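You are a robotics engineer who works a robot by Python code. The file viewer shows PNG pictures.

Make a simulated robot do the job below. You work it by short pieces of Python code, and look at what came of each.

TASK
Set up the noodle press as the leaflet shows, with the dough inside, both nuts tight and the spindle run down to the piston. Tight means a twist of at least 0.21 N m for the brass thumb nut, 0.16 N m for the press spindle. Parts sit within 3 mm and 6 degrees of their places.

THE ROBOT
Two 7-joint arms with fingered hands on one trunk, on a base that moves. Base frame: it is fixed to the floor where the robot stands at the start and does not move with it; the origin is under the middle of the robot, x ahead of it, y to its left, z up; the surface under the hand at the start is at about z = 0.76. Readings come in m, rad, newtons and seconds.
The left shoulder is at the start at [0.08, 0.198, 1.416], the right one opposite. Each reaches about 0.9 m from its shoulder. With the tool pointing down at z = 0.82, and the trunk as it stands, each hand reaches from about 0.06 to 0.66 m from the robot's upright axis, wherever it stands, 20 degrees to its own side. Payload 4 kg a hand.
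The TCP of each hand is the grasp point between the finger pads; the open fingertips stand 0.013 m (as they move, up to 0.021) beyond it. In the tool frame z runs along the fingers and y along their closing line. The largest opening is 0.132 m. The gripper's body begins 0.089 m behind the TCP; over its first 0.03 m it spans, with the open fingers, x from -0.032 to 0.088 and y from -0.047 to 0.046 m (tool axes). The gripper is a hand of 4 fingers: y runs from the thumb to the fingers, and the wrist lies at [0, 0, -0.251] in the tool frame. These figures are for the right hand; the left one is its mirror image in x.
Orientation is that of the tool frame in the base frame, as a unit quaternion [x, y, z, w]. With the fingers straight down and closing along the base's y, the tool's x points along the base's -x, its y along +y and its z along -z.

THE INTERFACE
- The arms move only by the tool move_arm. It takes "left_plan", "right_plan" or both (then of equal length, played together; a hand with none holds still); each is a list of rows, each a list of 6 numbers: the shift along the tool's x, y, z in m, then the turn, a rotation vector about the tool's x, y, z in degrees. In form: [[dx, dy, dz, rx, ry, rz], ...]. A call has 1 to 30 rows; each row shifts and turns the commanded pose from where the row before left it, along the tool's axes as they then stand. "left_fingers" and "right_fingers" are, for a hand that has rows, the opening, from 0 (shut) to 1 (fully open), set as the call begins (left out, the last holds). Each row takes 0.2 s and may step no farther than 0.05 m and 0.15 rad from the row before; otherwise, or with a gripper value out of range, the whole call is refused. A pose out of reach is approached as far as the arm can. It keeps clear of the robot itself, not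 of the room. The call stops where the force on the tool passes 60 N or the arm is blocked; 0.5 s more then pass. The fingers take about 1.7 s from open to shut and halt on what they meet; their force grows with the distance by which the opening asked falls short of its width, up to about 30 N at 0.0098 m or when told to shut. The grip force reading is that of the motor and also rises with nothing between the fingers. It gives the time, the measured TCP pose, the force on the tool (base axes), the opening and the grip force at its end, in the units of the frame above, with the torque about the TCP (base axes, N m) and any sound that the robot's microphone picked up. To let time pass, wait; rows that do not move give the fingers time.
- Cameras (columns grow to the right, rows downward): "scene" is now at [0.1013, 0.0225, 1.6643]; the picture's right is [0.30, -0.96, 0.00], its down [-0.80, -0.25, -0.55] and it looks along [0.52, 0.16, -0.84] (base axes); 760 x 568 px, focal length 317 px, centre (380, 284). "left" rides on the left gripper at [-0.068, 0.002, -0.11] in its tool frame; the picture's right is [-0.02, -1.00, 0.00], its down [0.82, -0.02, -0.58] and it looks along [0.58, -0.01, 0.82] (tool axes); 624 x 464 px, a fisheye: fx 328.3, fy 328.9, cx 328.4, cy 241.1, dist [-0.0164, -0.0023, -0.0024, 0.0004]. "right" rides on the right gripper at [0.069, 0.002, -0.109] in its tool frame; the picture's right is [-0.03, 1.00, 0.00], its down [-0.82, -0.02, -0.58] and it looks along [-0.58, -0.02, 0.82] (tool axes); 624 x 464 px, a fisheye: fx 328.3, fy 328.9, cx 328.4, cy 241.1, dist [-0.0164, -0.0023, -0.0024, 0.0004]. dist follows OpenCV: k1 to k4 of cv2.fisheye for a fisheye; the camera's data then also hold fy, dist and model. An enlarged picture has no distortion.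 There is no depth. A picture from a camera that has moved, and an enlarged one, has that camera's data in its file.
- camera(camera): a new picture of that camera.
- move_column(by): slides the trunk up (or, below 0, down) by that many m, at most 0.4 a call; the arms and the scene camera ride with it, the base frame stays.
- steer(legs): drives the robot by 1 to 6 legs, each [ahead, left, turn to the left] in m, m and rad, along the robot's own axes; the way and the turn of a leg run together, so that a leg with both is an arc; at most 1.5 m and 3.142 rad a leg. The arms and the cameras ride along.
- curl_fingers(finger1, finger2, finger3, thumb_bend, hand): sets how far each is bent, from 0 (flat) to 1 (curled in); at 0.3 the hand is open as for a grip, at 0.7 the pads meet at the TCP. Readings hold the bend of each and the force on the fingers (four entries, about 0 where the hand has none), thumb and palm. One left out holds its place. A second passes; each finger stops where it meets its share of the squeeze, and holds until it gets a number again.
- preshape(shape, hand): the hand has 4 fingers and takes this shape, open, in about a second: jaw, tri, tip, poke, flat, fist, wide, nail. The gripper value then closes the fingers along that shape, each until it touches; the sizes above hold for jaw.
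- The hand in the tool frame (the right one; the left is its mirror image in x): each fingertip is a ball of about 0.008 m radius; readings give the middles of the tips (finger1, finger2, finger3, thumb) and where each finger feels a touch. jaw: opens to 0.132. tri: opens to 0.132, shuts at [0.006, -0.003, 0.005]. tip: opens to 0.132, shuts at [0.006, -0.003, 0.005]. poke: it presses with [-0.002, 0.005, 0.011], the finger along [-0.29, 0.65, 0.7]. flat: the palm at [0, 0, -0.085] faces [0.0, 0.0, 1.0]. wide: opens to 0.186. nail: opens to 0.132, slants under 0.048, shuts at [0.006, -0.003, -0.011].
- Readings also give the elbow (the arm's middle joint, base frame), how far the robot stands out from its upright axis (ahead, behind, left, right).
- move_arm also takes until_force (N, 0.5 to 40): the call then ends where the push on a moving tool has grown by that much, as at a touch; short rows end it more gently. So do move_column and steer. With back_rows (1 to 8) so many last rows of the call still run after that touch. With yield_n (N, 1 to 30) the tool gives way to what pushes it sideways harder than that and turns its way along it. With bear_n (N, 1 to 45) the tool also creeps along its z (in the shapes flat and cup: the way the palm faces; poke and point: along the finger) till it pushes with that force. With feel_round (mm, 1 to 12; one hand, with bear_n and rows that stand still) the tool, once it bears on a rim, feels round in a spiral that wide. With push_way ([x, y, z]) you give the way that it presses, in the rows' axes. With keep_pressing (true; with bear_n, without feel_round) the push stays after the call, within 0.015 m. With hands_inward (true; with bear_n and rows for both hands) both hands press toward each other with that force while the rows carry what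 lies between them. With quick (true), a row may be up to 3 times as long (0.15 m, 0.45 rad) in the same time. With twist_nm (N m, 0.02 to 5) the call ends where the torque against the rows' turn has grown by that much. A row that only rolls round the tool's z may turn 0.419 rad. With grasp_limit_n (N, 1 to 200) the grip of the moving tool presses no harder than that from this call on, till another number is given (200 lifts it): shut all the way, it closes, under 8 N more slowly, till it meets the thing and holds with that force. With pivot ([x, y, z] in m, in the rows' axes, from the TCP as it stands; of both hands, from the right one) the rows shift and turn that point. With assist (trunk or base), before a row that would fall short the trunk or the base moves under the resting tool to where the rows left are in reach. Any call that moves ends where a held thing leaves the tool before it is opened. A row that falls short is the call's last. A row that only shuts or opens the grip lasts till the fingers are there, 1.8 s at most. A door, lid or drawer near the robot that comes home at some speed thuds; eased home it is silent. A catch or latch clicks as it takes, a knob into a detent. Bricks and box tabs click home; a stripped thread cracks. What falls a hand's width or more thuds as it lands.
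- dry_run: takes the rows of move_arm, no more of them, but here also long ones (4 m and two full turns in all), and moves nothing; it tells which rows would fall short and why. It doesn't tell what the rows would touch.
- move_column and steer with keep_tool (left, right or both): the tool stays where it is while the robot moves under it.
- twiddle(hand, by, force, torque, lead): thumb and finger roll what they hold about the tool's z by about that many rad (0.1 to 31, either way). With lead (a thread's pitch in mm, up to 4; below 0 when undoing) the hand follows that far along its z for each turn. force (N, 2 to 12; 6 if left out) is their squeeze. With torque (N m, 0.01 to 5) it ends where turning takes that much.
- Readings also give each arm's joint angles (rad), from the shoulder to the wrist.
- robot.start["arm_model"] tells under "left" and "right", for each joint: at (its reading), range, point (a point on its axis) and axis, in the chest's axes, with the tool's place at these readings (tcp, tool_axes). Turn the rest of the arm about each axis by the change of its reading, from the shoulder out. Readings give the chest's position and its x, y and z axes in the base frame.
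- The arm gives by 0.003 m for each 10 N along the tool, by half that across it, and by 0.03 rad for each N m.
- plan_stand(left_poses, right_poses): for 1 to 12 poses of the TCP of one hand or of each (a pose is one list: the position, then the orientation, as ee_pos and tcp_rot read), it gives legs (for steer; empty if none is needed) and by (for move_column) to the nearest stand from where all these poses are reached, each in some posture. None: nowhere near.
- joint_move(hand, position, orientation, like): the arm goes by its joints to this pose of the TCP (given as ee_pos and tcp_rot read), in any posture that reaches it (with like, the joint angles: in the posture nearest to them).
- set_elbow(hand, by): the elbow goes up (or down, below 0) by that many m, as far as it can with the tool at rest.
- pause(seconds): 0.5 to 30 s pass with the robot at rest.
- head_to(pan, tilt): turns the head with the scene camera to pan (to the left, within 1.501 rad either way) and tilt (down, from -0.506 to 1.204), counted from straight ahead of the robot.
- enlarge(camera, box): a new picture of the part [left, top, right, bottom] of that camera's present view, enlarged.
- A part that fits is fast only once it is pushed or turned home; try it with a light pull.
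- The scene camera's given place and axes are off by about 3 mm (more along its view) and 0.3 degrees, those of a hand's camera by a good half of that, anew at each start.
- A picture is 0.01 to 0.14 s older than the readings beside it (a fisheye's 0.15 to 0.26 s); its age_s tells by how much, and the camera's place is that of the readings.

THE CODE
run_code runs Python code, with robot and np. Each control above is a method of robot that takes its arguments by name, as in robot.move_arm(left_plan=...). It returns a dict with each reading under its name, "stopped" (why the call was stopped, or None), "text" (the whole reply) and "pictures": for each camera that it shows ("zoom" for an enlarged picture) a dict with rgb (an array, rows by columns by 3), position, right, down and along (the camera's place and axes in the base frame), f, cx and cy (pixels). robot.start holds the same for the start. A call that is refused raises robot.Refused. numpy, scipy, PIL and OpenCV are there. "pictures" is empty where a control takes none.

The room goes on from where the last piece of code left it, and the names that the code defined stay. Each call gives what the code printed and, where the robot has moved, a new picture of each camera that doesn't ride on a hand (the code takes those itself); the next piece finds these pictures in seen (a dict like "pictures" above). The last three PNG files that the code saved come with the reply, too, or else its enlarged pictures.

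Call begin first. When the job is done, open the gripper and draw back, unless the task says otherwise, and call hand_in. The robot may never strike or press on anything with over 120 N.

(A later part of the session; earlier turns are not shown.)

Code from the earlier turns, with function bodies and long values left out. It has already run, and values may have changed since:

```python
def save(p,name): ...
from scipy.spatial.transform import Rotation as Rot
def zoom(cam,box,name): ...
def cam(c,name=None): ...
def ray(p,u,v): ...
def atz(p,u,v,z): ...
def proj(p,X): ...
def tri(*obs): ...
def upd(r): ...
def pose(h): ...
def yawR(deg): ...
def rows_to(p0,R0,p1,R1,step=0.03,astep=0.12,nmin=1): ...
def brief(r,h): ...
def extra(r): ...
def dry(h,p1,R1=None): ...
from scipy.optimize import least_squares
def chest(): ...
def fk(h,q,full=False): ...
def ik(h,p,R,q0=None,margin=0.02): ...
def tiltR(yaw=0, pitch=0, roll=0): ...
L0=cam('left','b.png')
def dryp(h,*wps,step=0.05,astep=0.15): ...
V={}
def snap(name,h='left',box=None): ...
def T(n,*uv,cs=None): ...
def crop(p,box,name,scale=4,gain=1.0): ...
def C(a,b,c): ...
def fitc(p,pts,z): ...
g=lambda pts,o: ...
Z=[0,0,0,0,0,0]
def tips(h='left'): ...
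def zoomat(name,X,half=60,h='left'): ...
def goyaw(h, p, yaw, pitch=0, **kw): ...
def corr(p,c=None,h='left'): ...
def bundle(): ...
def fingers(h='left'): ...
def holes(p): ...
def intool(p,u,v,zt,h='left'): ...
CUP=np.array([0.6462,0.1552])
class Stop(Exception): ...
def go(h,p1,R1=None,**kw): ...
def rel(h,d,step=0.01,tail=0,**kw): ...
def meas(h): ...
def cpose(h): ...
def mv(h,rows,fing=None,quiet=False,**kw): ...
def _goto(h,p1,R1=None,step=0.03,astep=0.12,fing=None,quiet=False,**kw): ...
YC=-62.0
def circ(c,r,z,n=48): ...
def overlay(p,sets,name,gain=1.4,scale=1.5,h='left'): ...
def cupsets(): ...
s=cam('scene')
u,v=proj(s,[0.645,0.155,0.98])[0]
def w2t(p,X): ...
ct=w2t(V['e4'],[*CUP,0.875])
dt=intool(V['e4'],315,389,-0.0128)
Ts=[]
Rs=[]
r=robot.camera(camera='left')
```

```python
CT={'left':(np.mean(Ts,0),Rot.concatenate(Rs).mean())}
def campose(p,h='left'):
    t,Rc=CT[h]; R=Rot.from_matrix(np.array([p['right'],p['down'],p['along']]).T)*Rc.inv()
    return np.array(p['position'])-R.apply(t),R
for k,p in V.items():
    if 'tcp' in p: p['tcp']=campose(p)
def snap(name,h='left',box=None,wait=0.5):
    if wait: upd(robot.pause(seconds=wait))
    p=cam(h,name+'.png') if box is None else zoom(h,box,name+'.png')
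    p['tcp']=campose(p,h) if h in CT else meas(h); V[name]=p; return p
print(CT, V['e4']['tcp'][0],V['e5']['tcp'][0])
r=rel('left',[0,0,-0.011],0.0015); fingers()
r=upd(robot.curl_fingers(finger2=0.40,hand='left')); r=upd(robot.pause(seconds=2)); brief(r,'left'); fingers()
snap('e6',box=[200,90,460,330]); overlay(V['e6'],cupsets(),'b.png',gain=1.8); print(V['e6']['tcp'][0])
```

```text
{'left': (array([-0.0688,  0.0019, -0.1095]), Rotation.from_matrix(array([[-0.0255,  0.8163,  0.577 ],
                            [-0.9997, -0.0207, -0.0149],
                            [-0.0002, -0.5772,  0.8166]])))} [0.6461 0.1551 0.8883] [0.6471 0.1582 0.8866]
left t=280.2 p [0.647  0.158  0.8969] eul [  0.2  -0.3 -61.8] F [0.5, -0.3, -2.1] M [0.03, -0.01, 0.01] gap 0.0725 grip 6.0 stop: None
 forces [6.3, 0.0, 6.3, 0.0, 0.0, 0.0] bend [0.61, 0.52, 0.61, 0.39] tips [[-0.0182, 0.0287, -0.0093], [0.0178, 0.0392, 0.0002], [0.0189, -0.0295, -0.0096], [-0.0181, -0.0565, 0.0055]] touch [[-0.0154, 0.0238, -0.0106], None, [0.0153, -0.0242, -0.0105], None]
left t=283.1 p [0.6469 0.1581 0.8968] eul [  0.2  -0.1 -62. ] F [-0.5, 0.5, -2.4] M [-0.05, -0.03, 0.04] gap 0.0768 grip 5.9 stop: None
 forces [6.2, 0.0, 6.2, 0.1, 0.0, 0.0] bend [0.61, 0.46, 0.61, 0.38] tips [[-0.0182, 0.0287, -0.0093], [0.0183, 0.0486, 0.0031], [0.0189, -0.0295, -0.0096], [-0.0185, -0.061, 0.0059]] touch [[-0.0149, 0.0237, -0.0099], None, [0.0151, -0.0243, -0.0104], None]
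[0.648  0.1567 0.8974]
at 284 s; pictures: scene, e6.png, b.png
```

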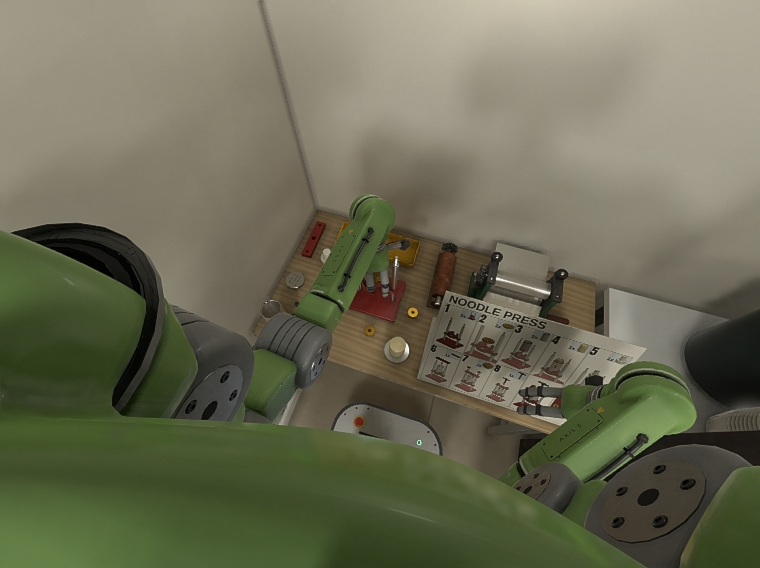

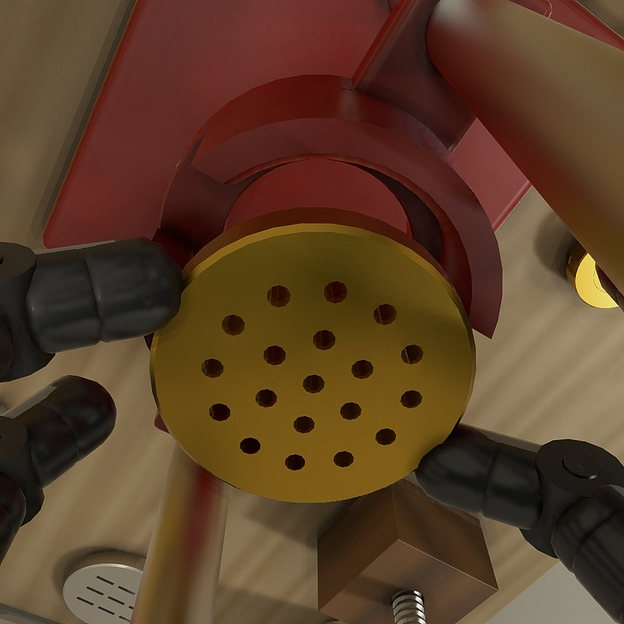

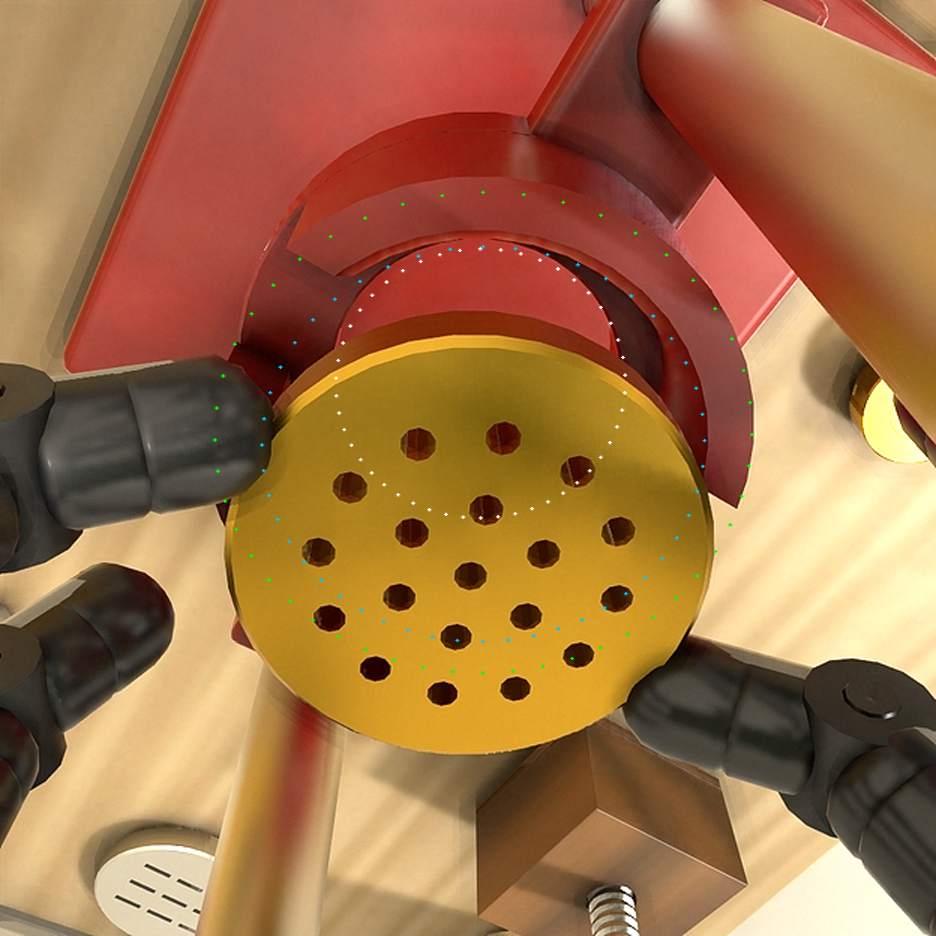

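```python
def tray(p,u,v,h='left'):
    q=corr(p,h=h);o,d=ray(q,u,v);P,R=p['tcp'];return R.inv().apply(o-P),R.inv().apply(d)
def fit_tool_circle(p,pts,rad=None,z=None,z0=0.0,zsd=None,h='left'):
    rays=[tray(p,u,v,h) for u,v in pts]
    def pl(zz): return np.array([(o+d*(zz-o[2])/d[2])[:2] for o,d in rays])
    c0=pl(z if z is not None else z0)
    A=np.c_[2*c0,np.ones(len(c0))];s=np.linalg.lstsq(A,(c0**2).sum(1),rcond=None)[0]
    r0=np.sqrt(s[2]+s[0]**2+s[1]**2)
    if rad is None:
        return np.r_[s[:2],z],r0,np.abs(np.linalg.norm(c0-s[:2],axis=1)-r0).max()
    def f(x):
        res=list((np.linalg.norm(pl(x[2])-x[:2],axis=1)-rad)/0.0002)
        if z is not None: res.append((x[2]-z)/(zsd or 0.0007))
        return res
    t=least_squares(f,np.r_[s[:2],z if z is not None else z0],x_scale=0.001)
    return t.x,rad,np.abs(t.fun).max()*0.0002
o15=lambda pts:[((u+.5)/1.5-.5,(v+.5)/1.5-.5) for u,v in pts]
print(fit_tool_circle(V['e6'],o15([(290,245),(483,176),(753,425),(738,507)]),0.0376,z=0.897-0.881))
print(fit_tool_circle(V['e5'],o15([(277,272),(483,199),(775,450),(757,547)]),0.0376,z=0.8865-0.881))
print(fit_tool_circle(V['e6'],o15([(290,245),(483,176),(753,425),(738,507)]),z=0.897-0.881))
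print('die',intool(V['e6'],313.5,384,-0.012))
print(fit_tool_circle(V['e6'],[(176,398) if False else (208,368+0) ,(418,354),(335,292),(295,462)][0:0]+[(213,368),(412,354),(335,292),(295,462),(279,296),(411,398),(219,411)],z=-0.012))
```

```text
(array([-0.0027, -0.002 ,  0.015 ]), 0.0376, np.float64(0.00029462251795431965))
(array([-0.0029, -0.0022,  0.0042]), 0.0376, np.float64(0.00038266301615037703))
(array([-0.0015, -0.0016,  0.016 ]), np.float64(0.03840380165490615), np.float64(0.00012389496462396343))
die [-0.0013 -0.0004 -0.012 ]
(array([-0.0013, -0.0003, -0.012 ]), np.float64(0.01822033690800057), np.float64(0.00036523648416651733))
at 284 s; pictures: none, as the robot has not moved
```

```python
r=rel('left',[-0.0008,-0.0015,0.016],0.001,until_force=2); fingers()
snap('e7',box=[200,90,460,330]); crop(V['e7'],[100,60,560,520],'b.png',2,2.0); print(V['e7']['tcp'][0])
```

```text
left t=287.3 p [0.645  0.1561 0.8827] eul [  0.1  -0.1 -62. ] F [-0.6, -0.1, -1.5] M [-0.02, 0.0, 0.0] gap 0.0768 grip 6.2 stop: None
 forces [6.2, 0.1, 6.2, 0.1, 0.0, 0.1] bend [0.61, 0.46, 0.61, 0.38] tips [[-0.0182, 0.0287, -0.0093], [0.0183, 0.0486, 0.0031], [0.0189, -0.0295, -0.0096], [-0.0185, -0.061, 0.0059]] touch [[-0.0149, 0.0243, -0.01], None, [0.0147, -0.0247, -0.0107], None]
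[0.6448 0.158  0.8843]
at 288 s; pictures: scene, e7.png, b.png
```

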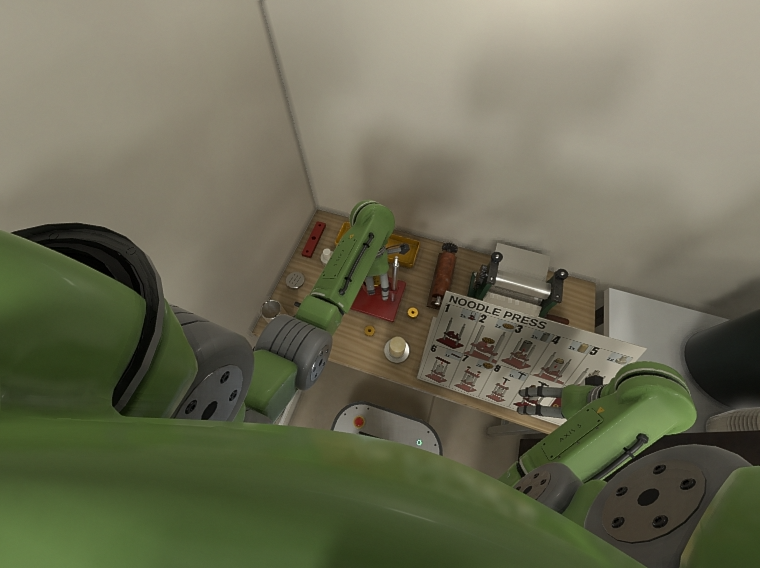

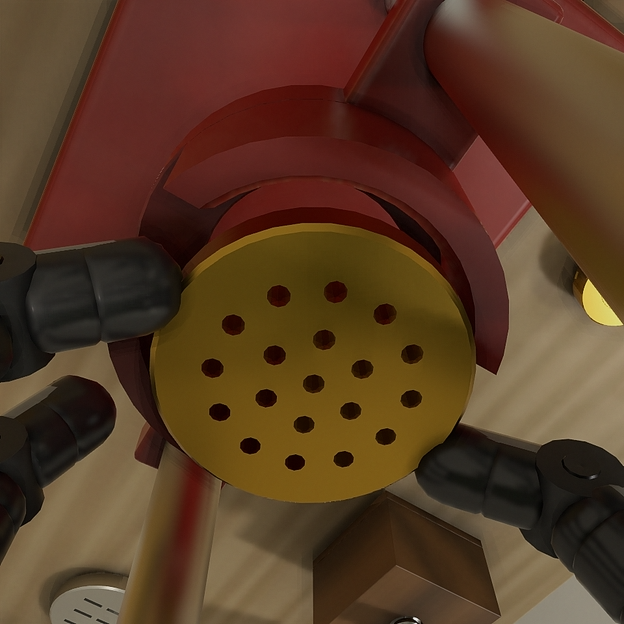

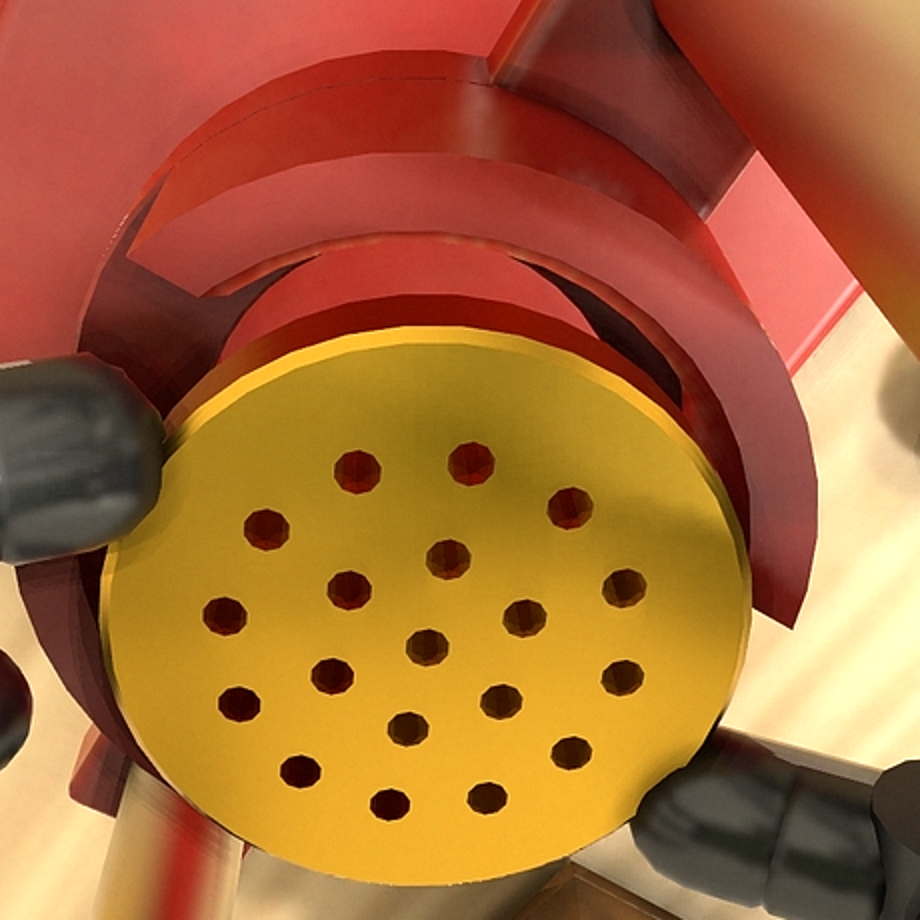

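```python
cv_=lambda pts,o,s:[(o[0]+(u+.5)/s-.5,o[1]+(v+.5)/s-.5) for u,v in pts]
pts=cv_([(127,255),(410,152),(818,500),(793,629),(17,570),(62,683)],(100,60),2)
c,_,e=fit_tool_circle(V['e7'],pts,0.0380,z=0.002,zsd=0.002); print(c,e)
print(fit_tool_circle(V['e7'],pts,z=0.002))
d=c[:2]-np.array([-0.0013,-0.0004]); print(d)
r=rel('left',[d[0],d[1],0.003],0.001,until_force=2)
if not r['stopped']: r=rel('left',[0,0,0.012],0.001,until_force=2)
fingers()
snap('e8',box=[200,90,460,330]); crop(V['e8'],[100,60,560,520],'b.png',2,2.0); print(V['e8']['tcp'][0])
```

```text
[-0.0029  0.0009 -0.0003] 0.00022798076818638258
(array([-0.0015,  0.0008,  0.002 ]), np.float64(0.03878942313502537), np.float64(0.00017564396692856116))
[-0.0016  0.0013]
left t=289.1 p [0.6465 0.1572 0.8789] eul [  0.2  -0.1 -62. ] F [-0.2, 0.1, -2.1] M [-0.01, -0.01, -0.03] gap 0.0768 grip 6.0 stop: None
left t=291.8 p [0.6462 0.1554 0.8672] eul [  0.2  -0.1 -62. ] F [-1.0, -1.2, -1.8] M [0.02, 0.0, 0.0] gap 0.0763 grip 6.6 stop: None
 forces [5.8, 0.0, 6.6, 0.0, 0.1, 0.0] bend [0.61, 0.46, 0.61, 0.38] tips [[-0.0182, 0.0287, -0.0093], [0.0183, 0.0486, 0.0031], [0.0189, -0.0295, -0.0096], [-0.0185, -0.061, 0.0059]] touch [[-0.0146, 0.0248, -0.0098], None, [0.015, -0.0248, -0.0108], None]
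[0.6478 0.1557 0.8677]
at 292 s; pictures: scene, e8.png, b.png
```

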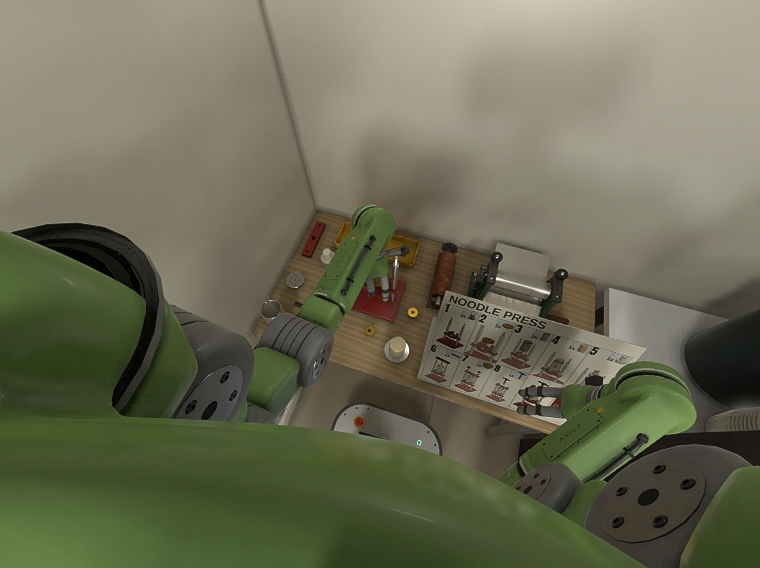

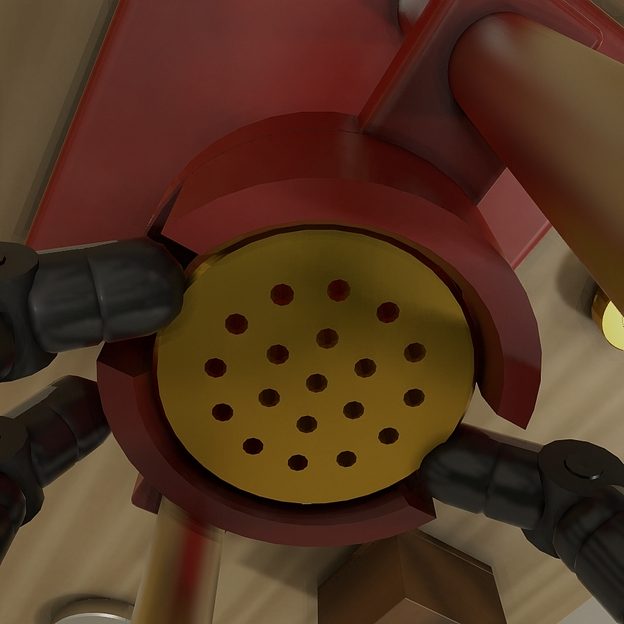

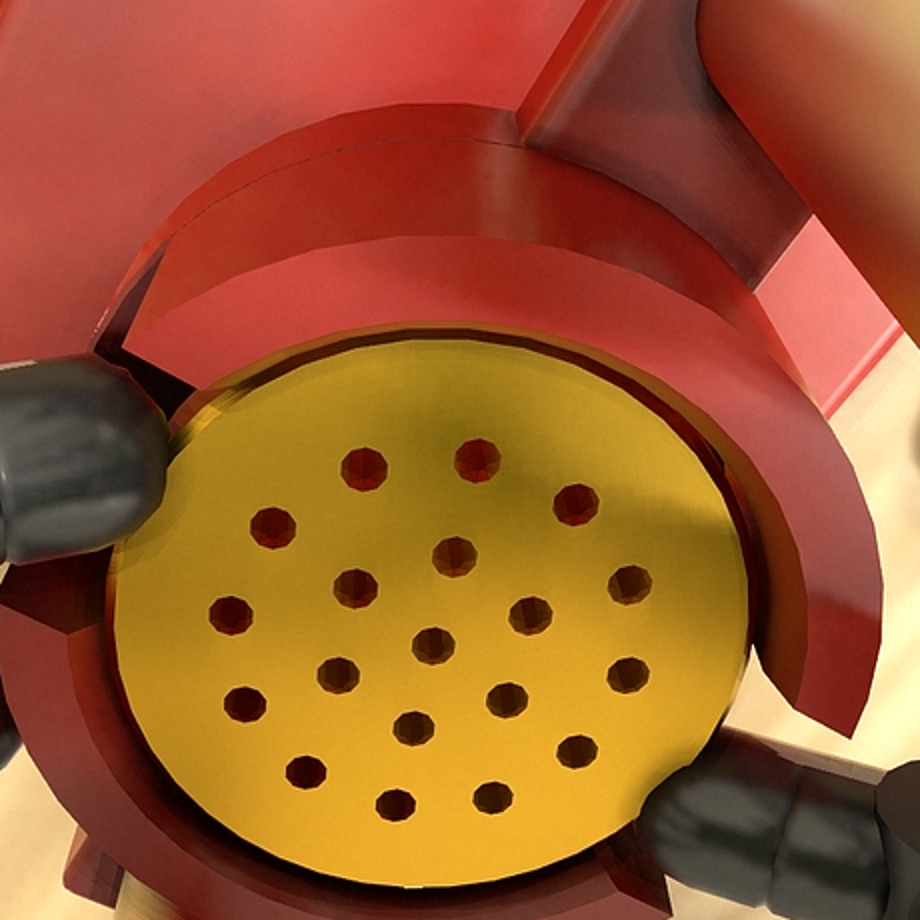

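```python
r=rel('left',[0.0003,-0.0007,0.02],0.001,until_force=2.5)
fingers()
snap('e9',box=[200,90,460,330]); print(V['e9']['tcp'][0])
s=cam('scene'); u,v=proj(s,[0.645,0.155,0.98])[0]; zoom('scene',[u-60,v-60,u+60,v+50],'c.png');
```

```text
left t=295.9 p [0.647  0.156  0.8556] eul [  0.2  -0.3 -62. ] F [-0.1, -0.9, -0.8] M [0.02, -0.02, 0.02] gap 0.0763 grip 6.8 stop: stopped in row 15 (left hand): the force on the tool changed by as much as was asked; the commanded pose now lies on the row's line, as far along as the tool got
   > stopped in row 15 (left hand): the force on the tool changed by as much as was asked; the commanded pose now lies on the row's line, as far along as the tool got
 forces [6.8, 0.0, 6.4, 0.0, 0.1, 0.1] bend [0.61, 0.46, 0.61, 0.38] tips [[-0.0182, 0.0287, -0.0093], [0.0183, 0.0486, 0.0031], [0.0189, -0.0295, -0.0096], [-0.0185, -0.061, 0.0059]] touch [[-0.0145, 0.0237, -0.0087], None, [0.0156, -0.0239, -0.01], None]
[0.6456 0.1568 0.8553]
at 296 s; pictures: scene, e9.png, c.png
```

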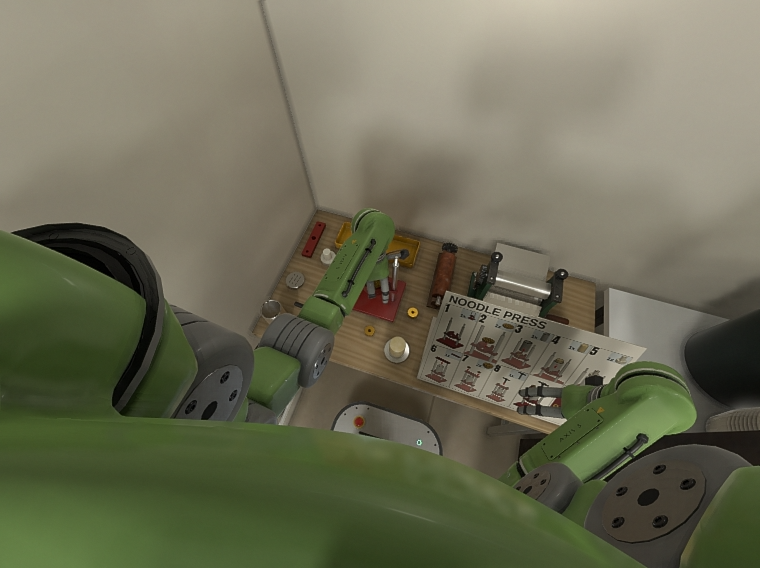

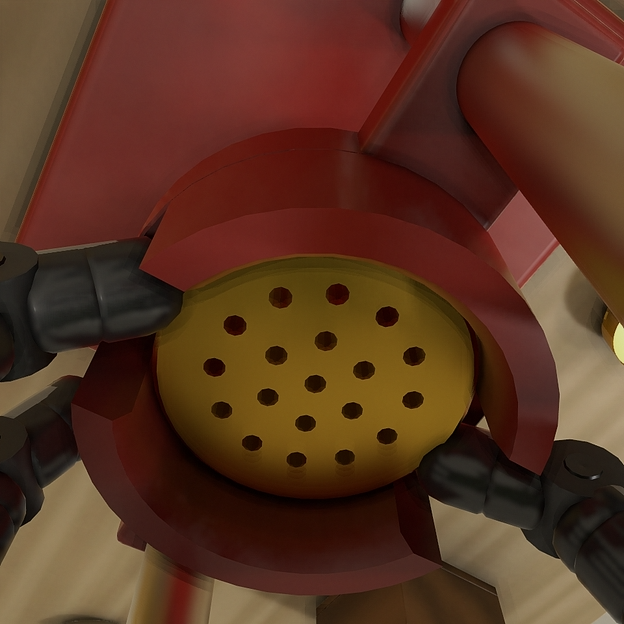

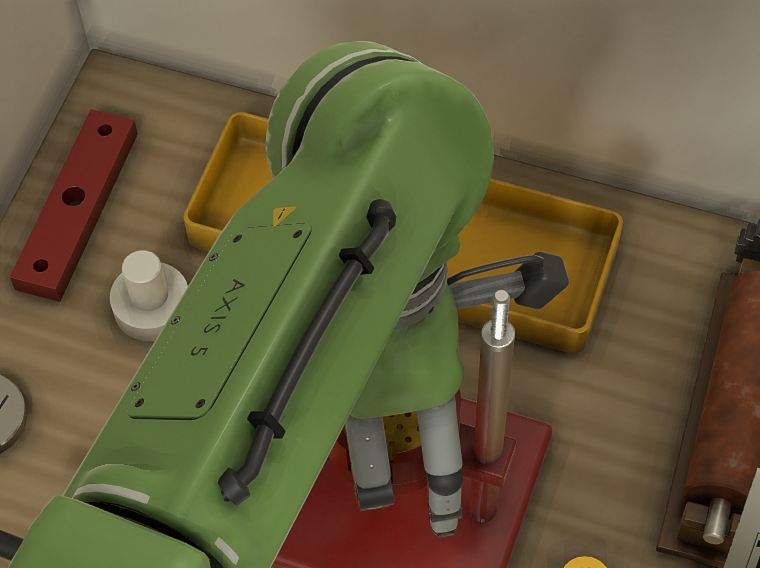

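```python
r=upd(robot.curl_fingers(finger1=0.45,finger3=0.45,hand='left')); brief(r,'left'); extra(r); fingers()
snap('a',box=[200,90,460,330],wait=0)
r=rel('left',[0,0,-0.012],0.003); fingers()
snap('b',box=[200,90,460,330],wait=0);
```

```text
left t=297.7 p [0.6469 0.156  0.8561] eul [  0.2  -0.1 -62. ] F [-0.3, 0.2, 0.0] M [-0.01, -0.02, 0.01] gap 0.0896 grip 0.6 stop: None
 forces [0.0, 0.1, 0.2, 0.0, 0.0, 0.0] bend [0.52, 0.4, 0.52, 0.39] tips [[-0.0184, 0.0406, -0.0036], [0.0179, 0.0563, 0.0056], [0.0181, -0.0407, -0.004], [-0.0177, -0.0634, 0.006]] touch None
left t=299.0 p [0.6466 0.1562 0.8672] eul [  0.2  -0.1 -62. ] F [0.4, -0.8, 0.0] M [0.05, 0.03, -0.01] gap 0.0923 grip 0.1 stop: None
 forces [0.0, 0.0, 0.0, 0.0, 0.0, 0.0] bend [0.49, 0.4, 0.49, 0.39] tips [[-0.0179, 0.0446, 0.0042], [0.0179, 0.0563, 0.0056], [0.018, -0.0429, 0.0031], [-0.0175, -0.0637, 0.0047]] touch None
at 299 s; pictures: scene, a.png, b.png
```

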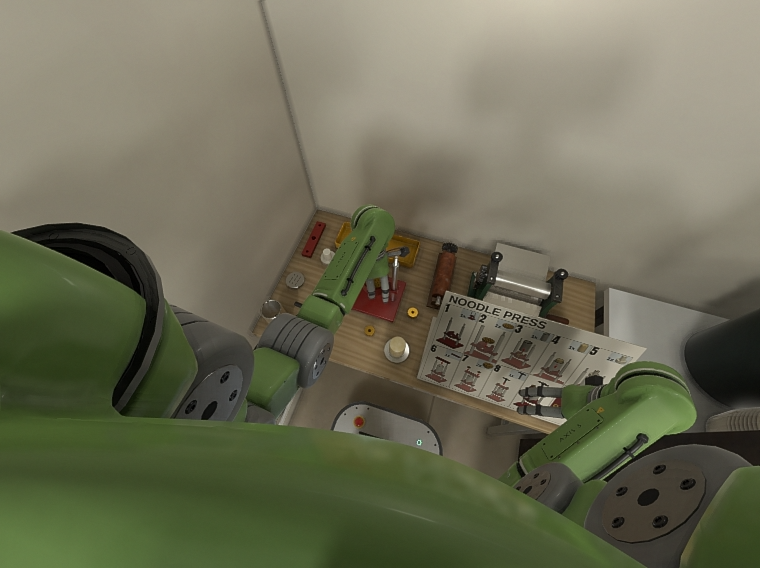

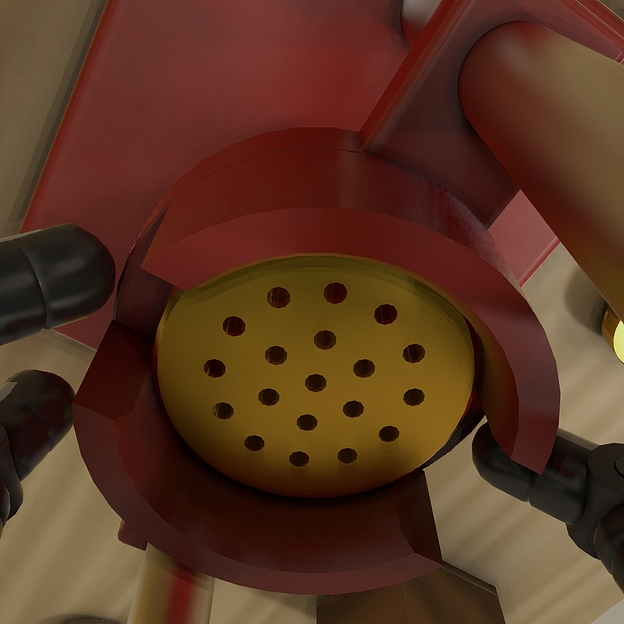

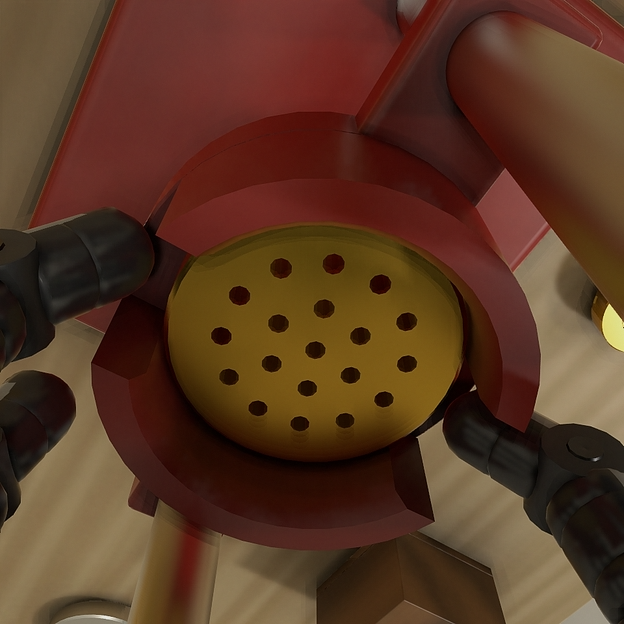

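```python
r=upd(robot.pause(seconds=1.5)); fingers()
r=go('left',[*CUP,0.95],tiltR(YC),step=0.005,until_force=4)
snap('e10',box=[190,30,470,310])
r=go('left',[*CUP,1.055],tiltR(YC),step=0.01)
print(tri((corr(V['e10']),312,300),(corr(V['b']),315.5,350)))
r=upd(robot.preshape(shape='jaw',hand='left'))
r=mv('left',[Z]*2,0.55,grasp_limit_n=200)
dryp('left',([0.62,0.33,1.05],tiltR(0,5)),([0.55,0.37,1.0],tiltR(0,5)),([0.49,0.395,0.93],tiltR(0,0)),([0.485,0.398,0.84],tiltR(0,0)))
dryp('left',([0.62,0.33,1.05],tiltR(-90,0)),([0.55,0.37,1.0],tiltR(-90,0)),([0.49,0.395,0.93],tiltR(-90,0)),([0.485,0.398,0.84],tiltR(-90,0)))
```

```text
forces [0.0, 0.0, 0.1, 0.0, 0.0, 0.1] bend [0.45, 0.4, 0.45, 0.39] tips [[-0.0182, 0.0502, 0.0051], [0.0179, 0.0563, 0.0056], [0.0182, -0.049, 0.005], [-0.0181, -0.0601, 0.0059]] touch None
left t=304.3 p [0.646  0.157  0.9505] eul [  0.2  -0.3 -62. ] F [-0.1, -0.2, -0.3] M [-0.01, 0.02, 0.02] gap 0.0963 grip 0.1 stop: None
left t=307.4 p [0.6458 0.1549 1.0555] eul [  0.2  -0.3 -62. ] F [0.0, -0.4, 0.9] M [-0.01, -0.02, -0.03] gap 0.0963 grip 0.0 stop: None
(array([0.6548, 0.1416, 0.8925]), [0.31, 0.31])
left t=310.3 p [0.646  0.1549 1.0553] eul [  0.2  -0.1 -62. ] F [-0.3, -0.6, -0.3] M [-0.01, 0.01, -0.03] gap 0.0716 grip 0.1 stop: None
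14 every row is in reach
10 every row is in reach
at 310 s; pictures: scene, e10.png
```

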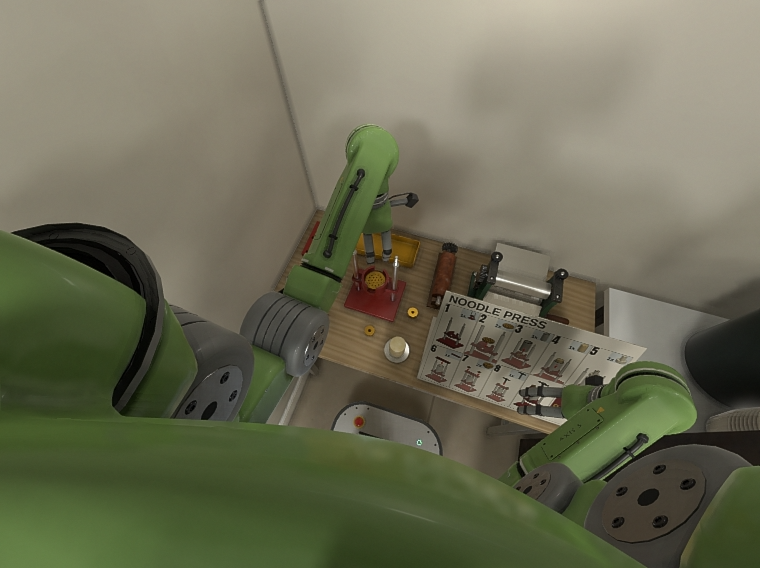

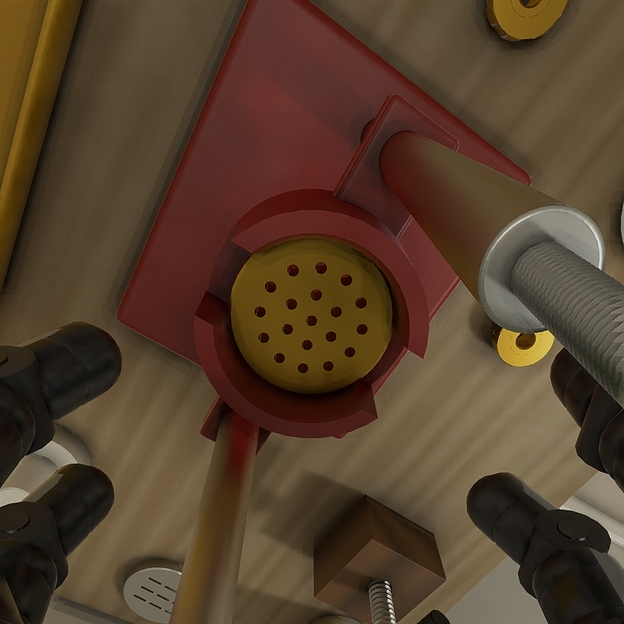

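```python
r=goyaw('left',[0.60,0.30,1.05],-90,step=0.02)
r=go('left',[0.52,0.35,0.98],tiltR(-90),step=0.02)
print(r['stands out'],r['robot x, y, heading'],r['left_joint angles'])
snap('b1')
zoomat2=lambda name,X,half=60,h='left':(lambda uv:snap(name,h,[np.clip(uv[0],half,624-half)-half,np.clip(uv[1],half,464-half)-half,np.clip(uv[0],half,624-half)+half,np.clip(uv[1],half,464-half)+half],wait=0))(proj(snap('tmp',h),X)[0])
zoomat=zoomat2
zoomat('b2',[0.485,0.40,0.83],80)
for k in ('v2','v3','v1'):
    print(k,[atz(corr(V[k]),u,v,0.762) for u,v in {'v2':[(222,66),(217,200),(214,200)],'v3':[(134,56)],'v1':[(215,200),(212,200)]}[k]])
```

```text
left t=312.5 p [0.6015 0.3012 1.0508] eul [  0.    0.3 -89.8] F [-0.8, 0.4, 0.1] M [0.0, 0.02, -0.01] gap 0.0719 grip 0.1 stop: None
left t=314.3 p [0.5193 0.3499 0.9804] eul [ -0.1   0.1 -89.9] F [0.4, -0.2, 0.3] M [0.0, 0.02, 0.0] gap 0.0722 grip 0.0 stop: None
[0.428, 0.275, 0.408, 0.403] [0.1639, 0.0005, -0.002] [0.503, -0.668, 1.22, 1.351, 0.937, -2.44, 0.44]
v2 [array([0.9161, 0.4617, 0.762 ]), array([0.7224, 0.4607, 0.762 ]), array([0.7224, 0.4652, 0.762 ])]
v3 [array([0.9159, 0.4633, 0.762 ])]
v1 [array([0.5907, 0.4646, 0.762 ]), array([0.5907, 0.4691, 0.762 ])]
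at 315 s; pictures: scene, b1.png, tmp.png, b2.png
```

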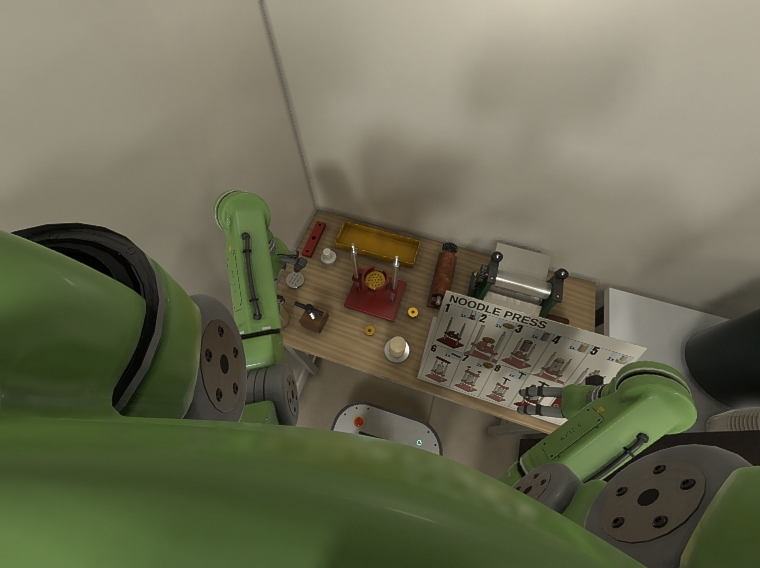

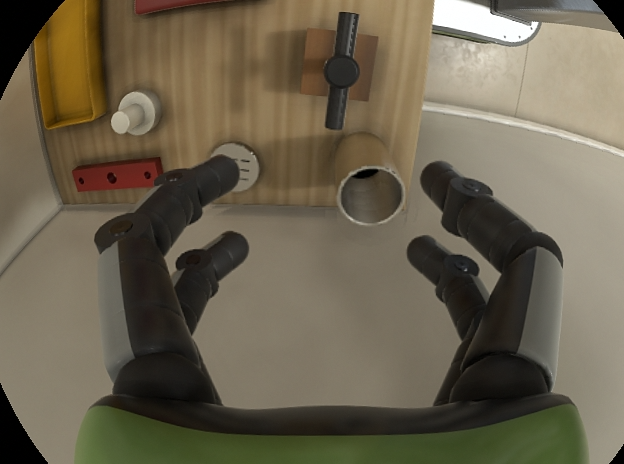

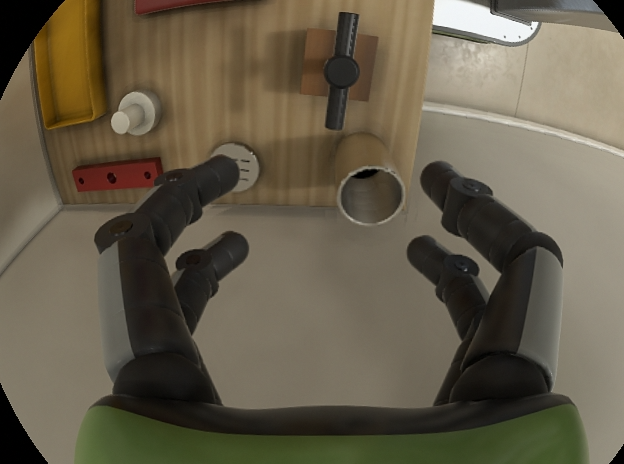

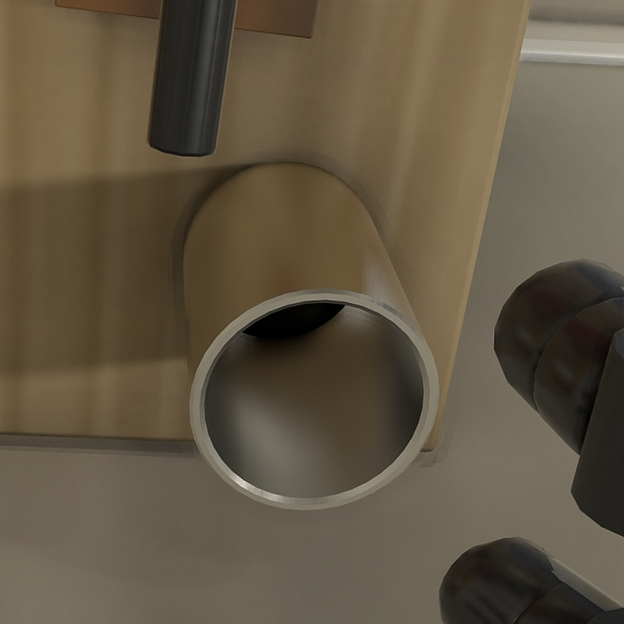

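```python
L0['tcp']=campose(L0); V['L0']=L0
for k in('v4','v5'): V[k]['tcp']=campose(V[k])
cc=lambda k:corr(V[k])
print(tri((cc('b2'),314.5,400),(cc('v1'),243,298),(cc('v2'),249,391),(cc('L0'),195,120)))
for z in (0.85,0.855,0.86):
    print(z,fitc(cc('b2'),[(190,400),(439,398),(316,290),(313,510),(230,475),(400,320)][:4],z),fitc(cc('b2'),[(204,400),(425,398),(316,302),(314,498)],z))
print('bottom',[np.linalg.norm(atz(cc('b2'),u,v,0.7612)[:2]-np.array([0.486,0.403])) for u,v in [(285,162),(200,210),(350,190)]])
print('skirting',[atz(cc('b2'),580,v,0) for v in (42,65)],[atz(cc('b2'),580,v,0.08) for v in (42,65)])
print('spindle',tri((cc('b1'),342,71),(cc('L0'),315,83),(cc('v1'),331,281),(cc('v2'),328,382)))
print('handle end',tri((cc('b1'),334,127),(cc('L0'),260,78),(cc('v1'),294,276)))
```

```text
(array([0.4829, 0.4053, 0.8509]), [0.94, 1.03, 0.46, 0.61])
0.85 (array([0.4817, 0.4077]), np.float64(0.02951422879993983), np.float64(0.00013914446476623668)) (array([0.4817, 0.4074]), np.float64(0.02623203542647236), np.float64(7.179266255711442e-05))
0.855 (array([0.4825, 0.4051]), np.float64(0.028908765982689814), np.float64(0.00013629001783656627)) (array([0.4826, 0.4047]), np.float64(0.025693904405696574), np.float64(7.03198885910368e-05))
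0.86 (array([0.4834, 0.4025]), np.float64(0.028303303165443505), np.float64(0.00013343557091198902)) (array([0.4834, 0.4021]), np.float64(0.025155773384925896), np.float64(6.884711462826557e-05))
bottom [np.float64(0.026965637362361006), np.float64(0.024314867038709057), np.float64(0.02950028584435364)]
skirting [array([0.1414, 0.4864, 0.    ]), array([0.1369, 0.5055, 0.    ])] [array([0.1692, 0.4713, 0.08  ]), array([0.1651, 0.4889, 0.08  ])]
spindle (array([0.5113, 0.3029, 0.8618]), [0.53, 0.54, 0.94, 0.06])
handle end (array([0.5162, 0.3436, 0.8634]), [0.5, 0.74, 0.25])
at 315 s; pictures: none, as the robot has not moved
```

```python
BAR=np.array([0.4825,0.4060])
r=go('left',[*BAR,0.90],tiltR(-90),step=0.012,fing=0.58,until_force=5)
print(r['stands out'])
zoomat('b3',[*BAR,0.85],90); overlay(V['b3'],[circ(BAR,0.029,0.852),circ(BAR,0.029,0.7612)],'a.png')
```

```text
left t=320.7 p [0.4836 0.4068 0.8988] eul [  0.1   0.2 -89.8] F [0.3, 0.6, 0.2] M [0.0, -0.02, 0.01] gap 0.0757 grip 0.1 stop: None
[0.392, 0.275, 0.461, 0.403]
at 321 s; pictures: scene, tmp.png, b3.png, a.png
```

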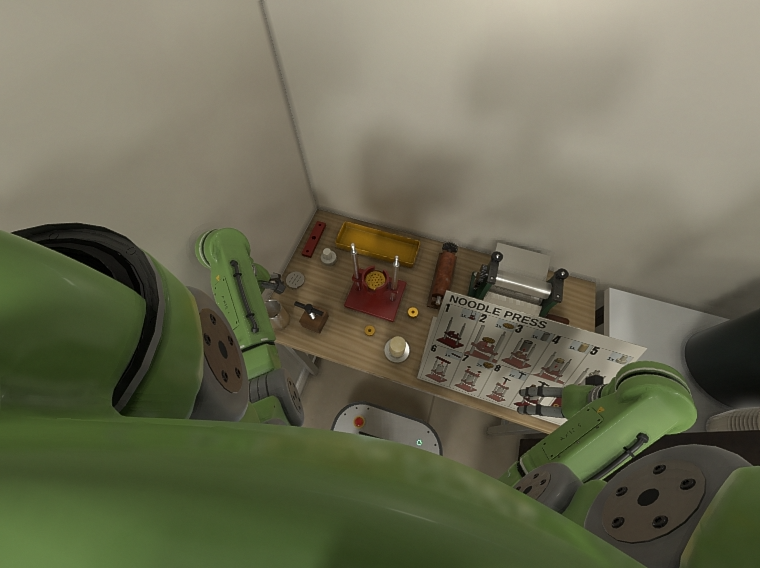

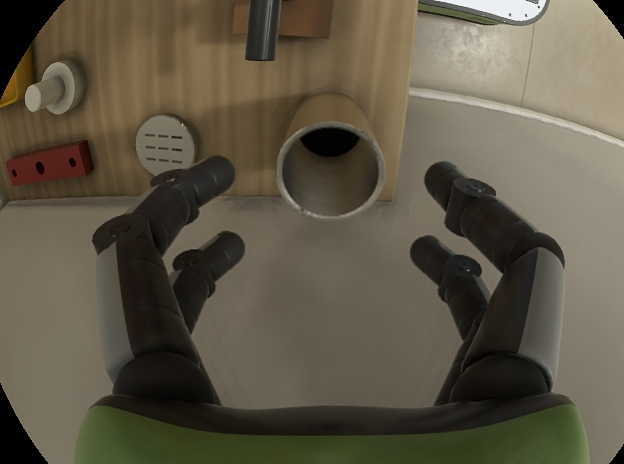

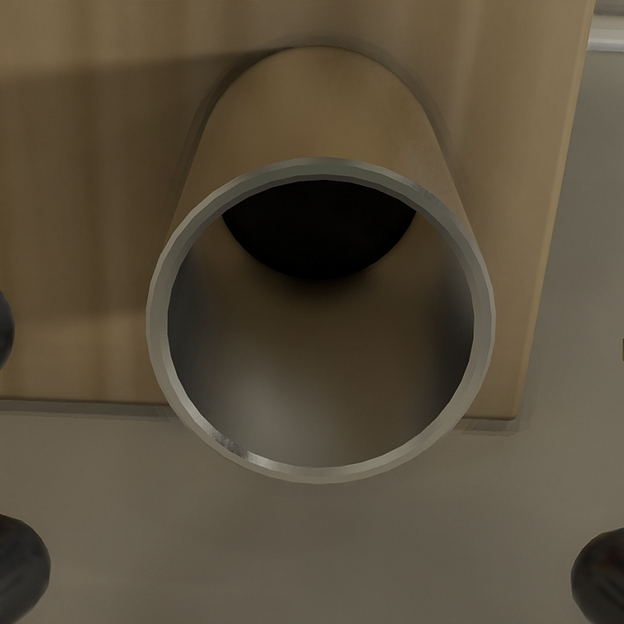

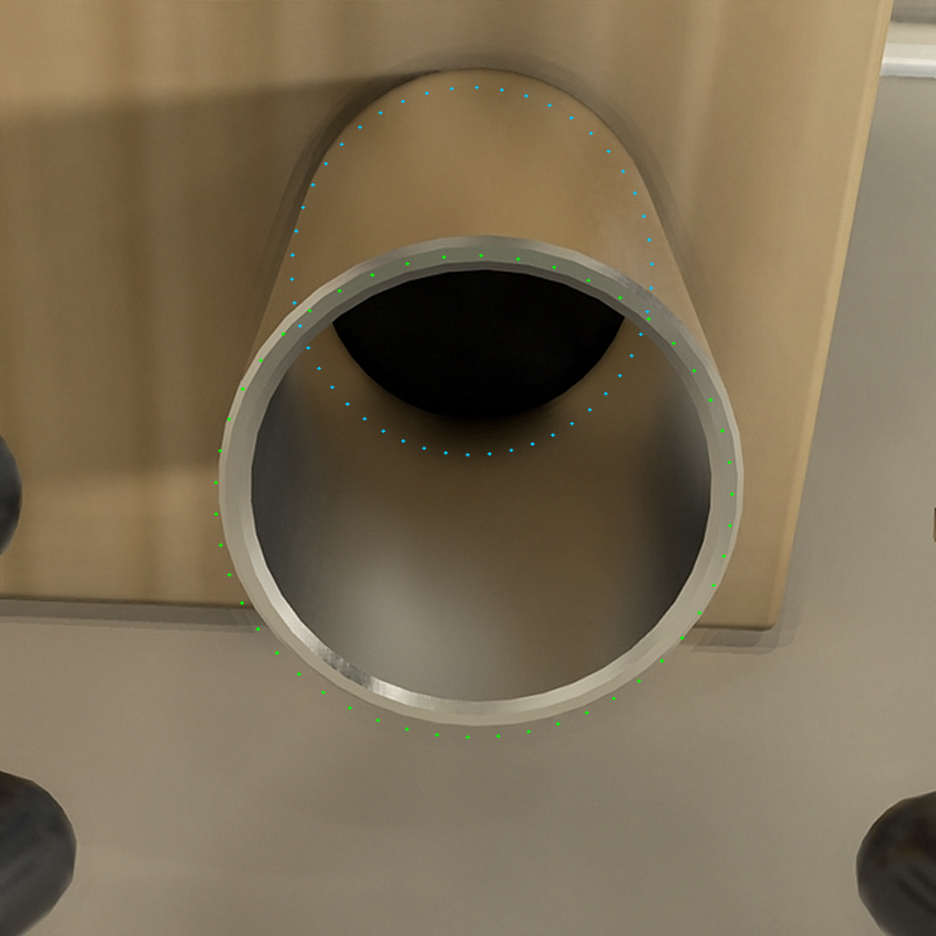

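```python
c,rr,e=fit_tool_circle(V['b3'],[(146,320),(495,320),(320,158),(318,483)],z=0.8988-0.852); print(c,rr,e)
r=rel('left',[c[0],c[1],0.02],0.005,until_force=3)
assert not r['stopped']
r=rel('left',[0,0,0.043],0.005,until_force=3)
assert not r['stopped']
snap('a',box=[180,110,480,400])
r=mv('left',[Z]*10,0.0,grasp_limit_n=6); fingers()
r=mv('left',[Z]*5,0.0,grasp_limit_n=16); fingers()
snap('b',box=[180,110,480,400]);
```

```text
[-0.0005 -0.0007  0.0468] 0.02894408633135815 0.0001319471834589983
left t=322.7 p [0.482  0.404  0.8808] eul [ -0.1   0.2 -89.8] F [-0.1, -1.2, -0.3] M [0.0, 0.01, -0.02] gap 0.0757 grip 0.1 stop: None
left t=324.8 p [0.4824 0.4051 0.8364] eul [ -0.2   0.2 -89.8] F [-0.5, -0.4, -0.7] M [-0.02, -0.05, 0.0] gap 0.0757 grip 0.1 stop: None
left t=328.9 p [0.4834 0.404  0.8365] eul [  0.1   0.2 -89.8] F [-0.9, 0.4, -0.5] M [0.01, -0.01, -0.01] gap 0.0426 grip 6.6 stop: None
 forces [5.0, 5.2, 5.2, 0.1, 5.4, 0.0] bend [0.57, 0.57, 0.57, 0.57] tips [[-0.0183, 0.0288, 0.005], [0.0175, 0.0294, 0.0054], [0.0172, -0.0284, 0.0051], [-0.0193, -0.0294, 0.005]] touch [[-0.0167, 0.0238, 0.0049], [0.0156, 0.0256, 0.0058], [0.0158, -0.024, 0.0041], [-0.0148, -0.0238, 0.0058]]
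left t=330.0 p [0.4835 0.4041 0.8363] eul [  0.1   0.2 -89.8] F [-0.4, -0.8, -0.2] M [-0.02, -0.03, 0.01] gap 0.0407 grip 16.0 stop: None
 forces [14.3, 13.7, 13.8, 0.1, 13.1, 0.0] bend [0.58, 0.58, 0.58, 0.58] tips [[-0.0183, 0.0288, 0.005], [0.0183, 0.0294, 0.0044], [0.0182, -0.0282, 0.0052], [-0.0179, -0.0282, 0.0047]] touch [[-0.0161, 0.0234, 0.0052], [0.0143, 0.0249, 0.0052], [0.0162, -0.0233, 0.0044], [-0.0165, -0.0243, 0.0045]]
at 331 s; pictures: scene, a.png, b.png
```

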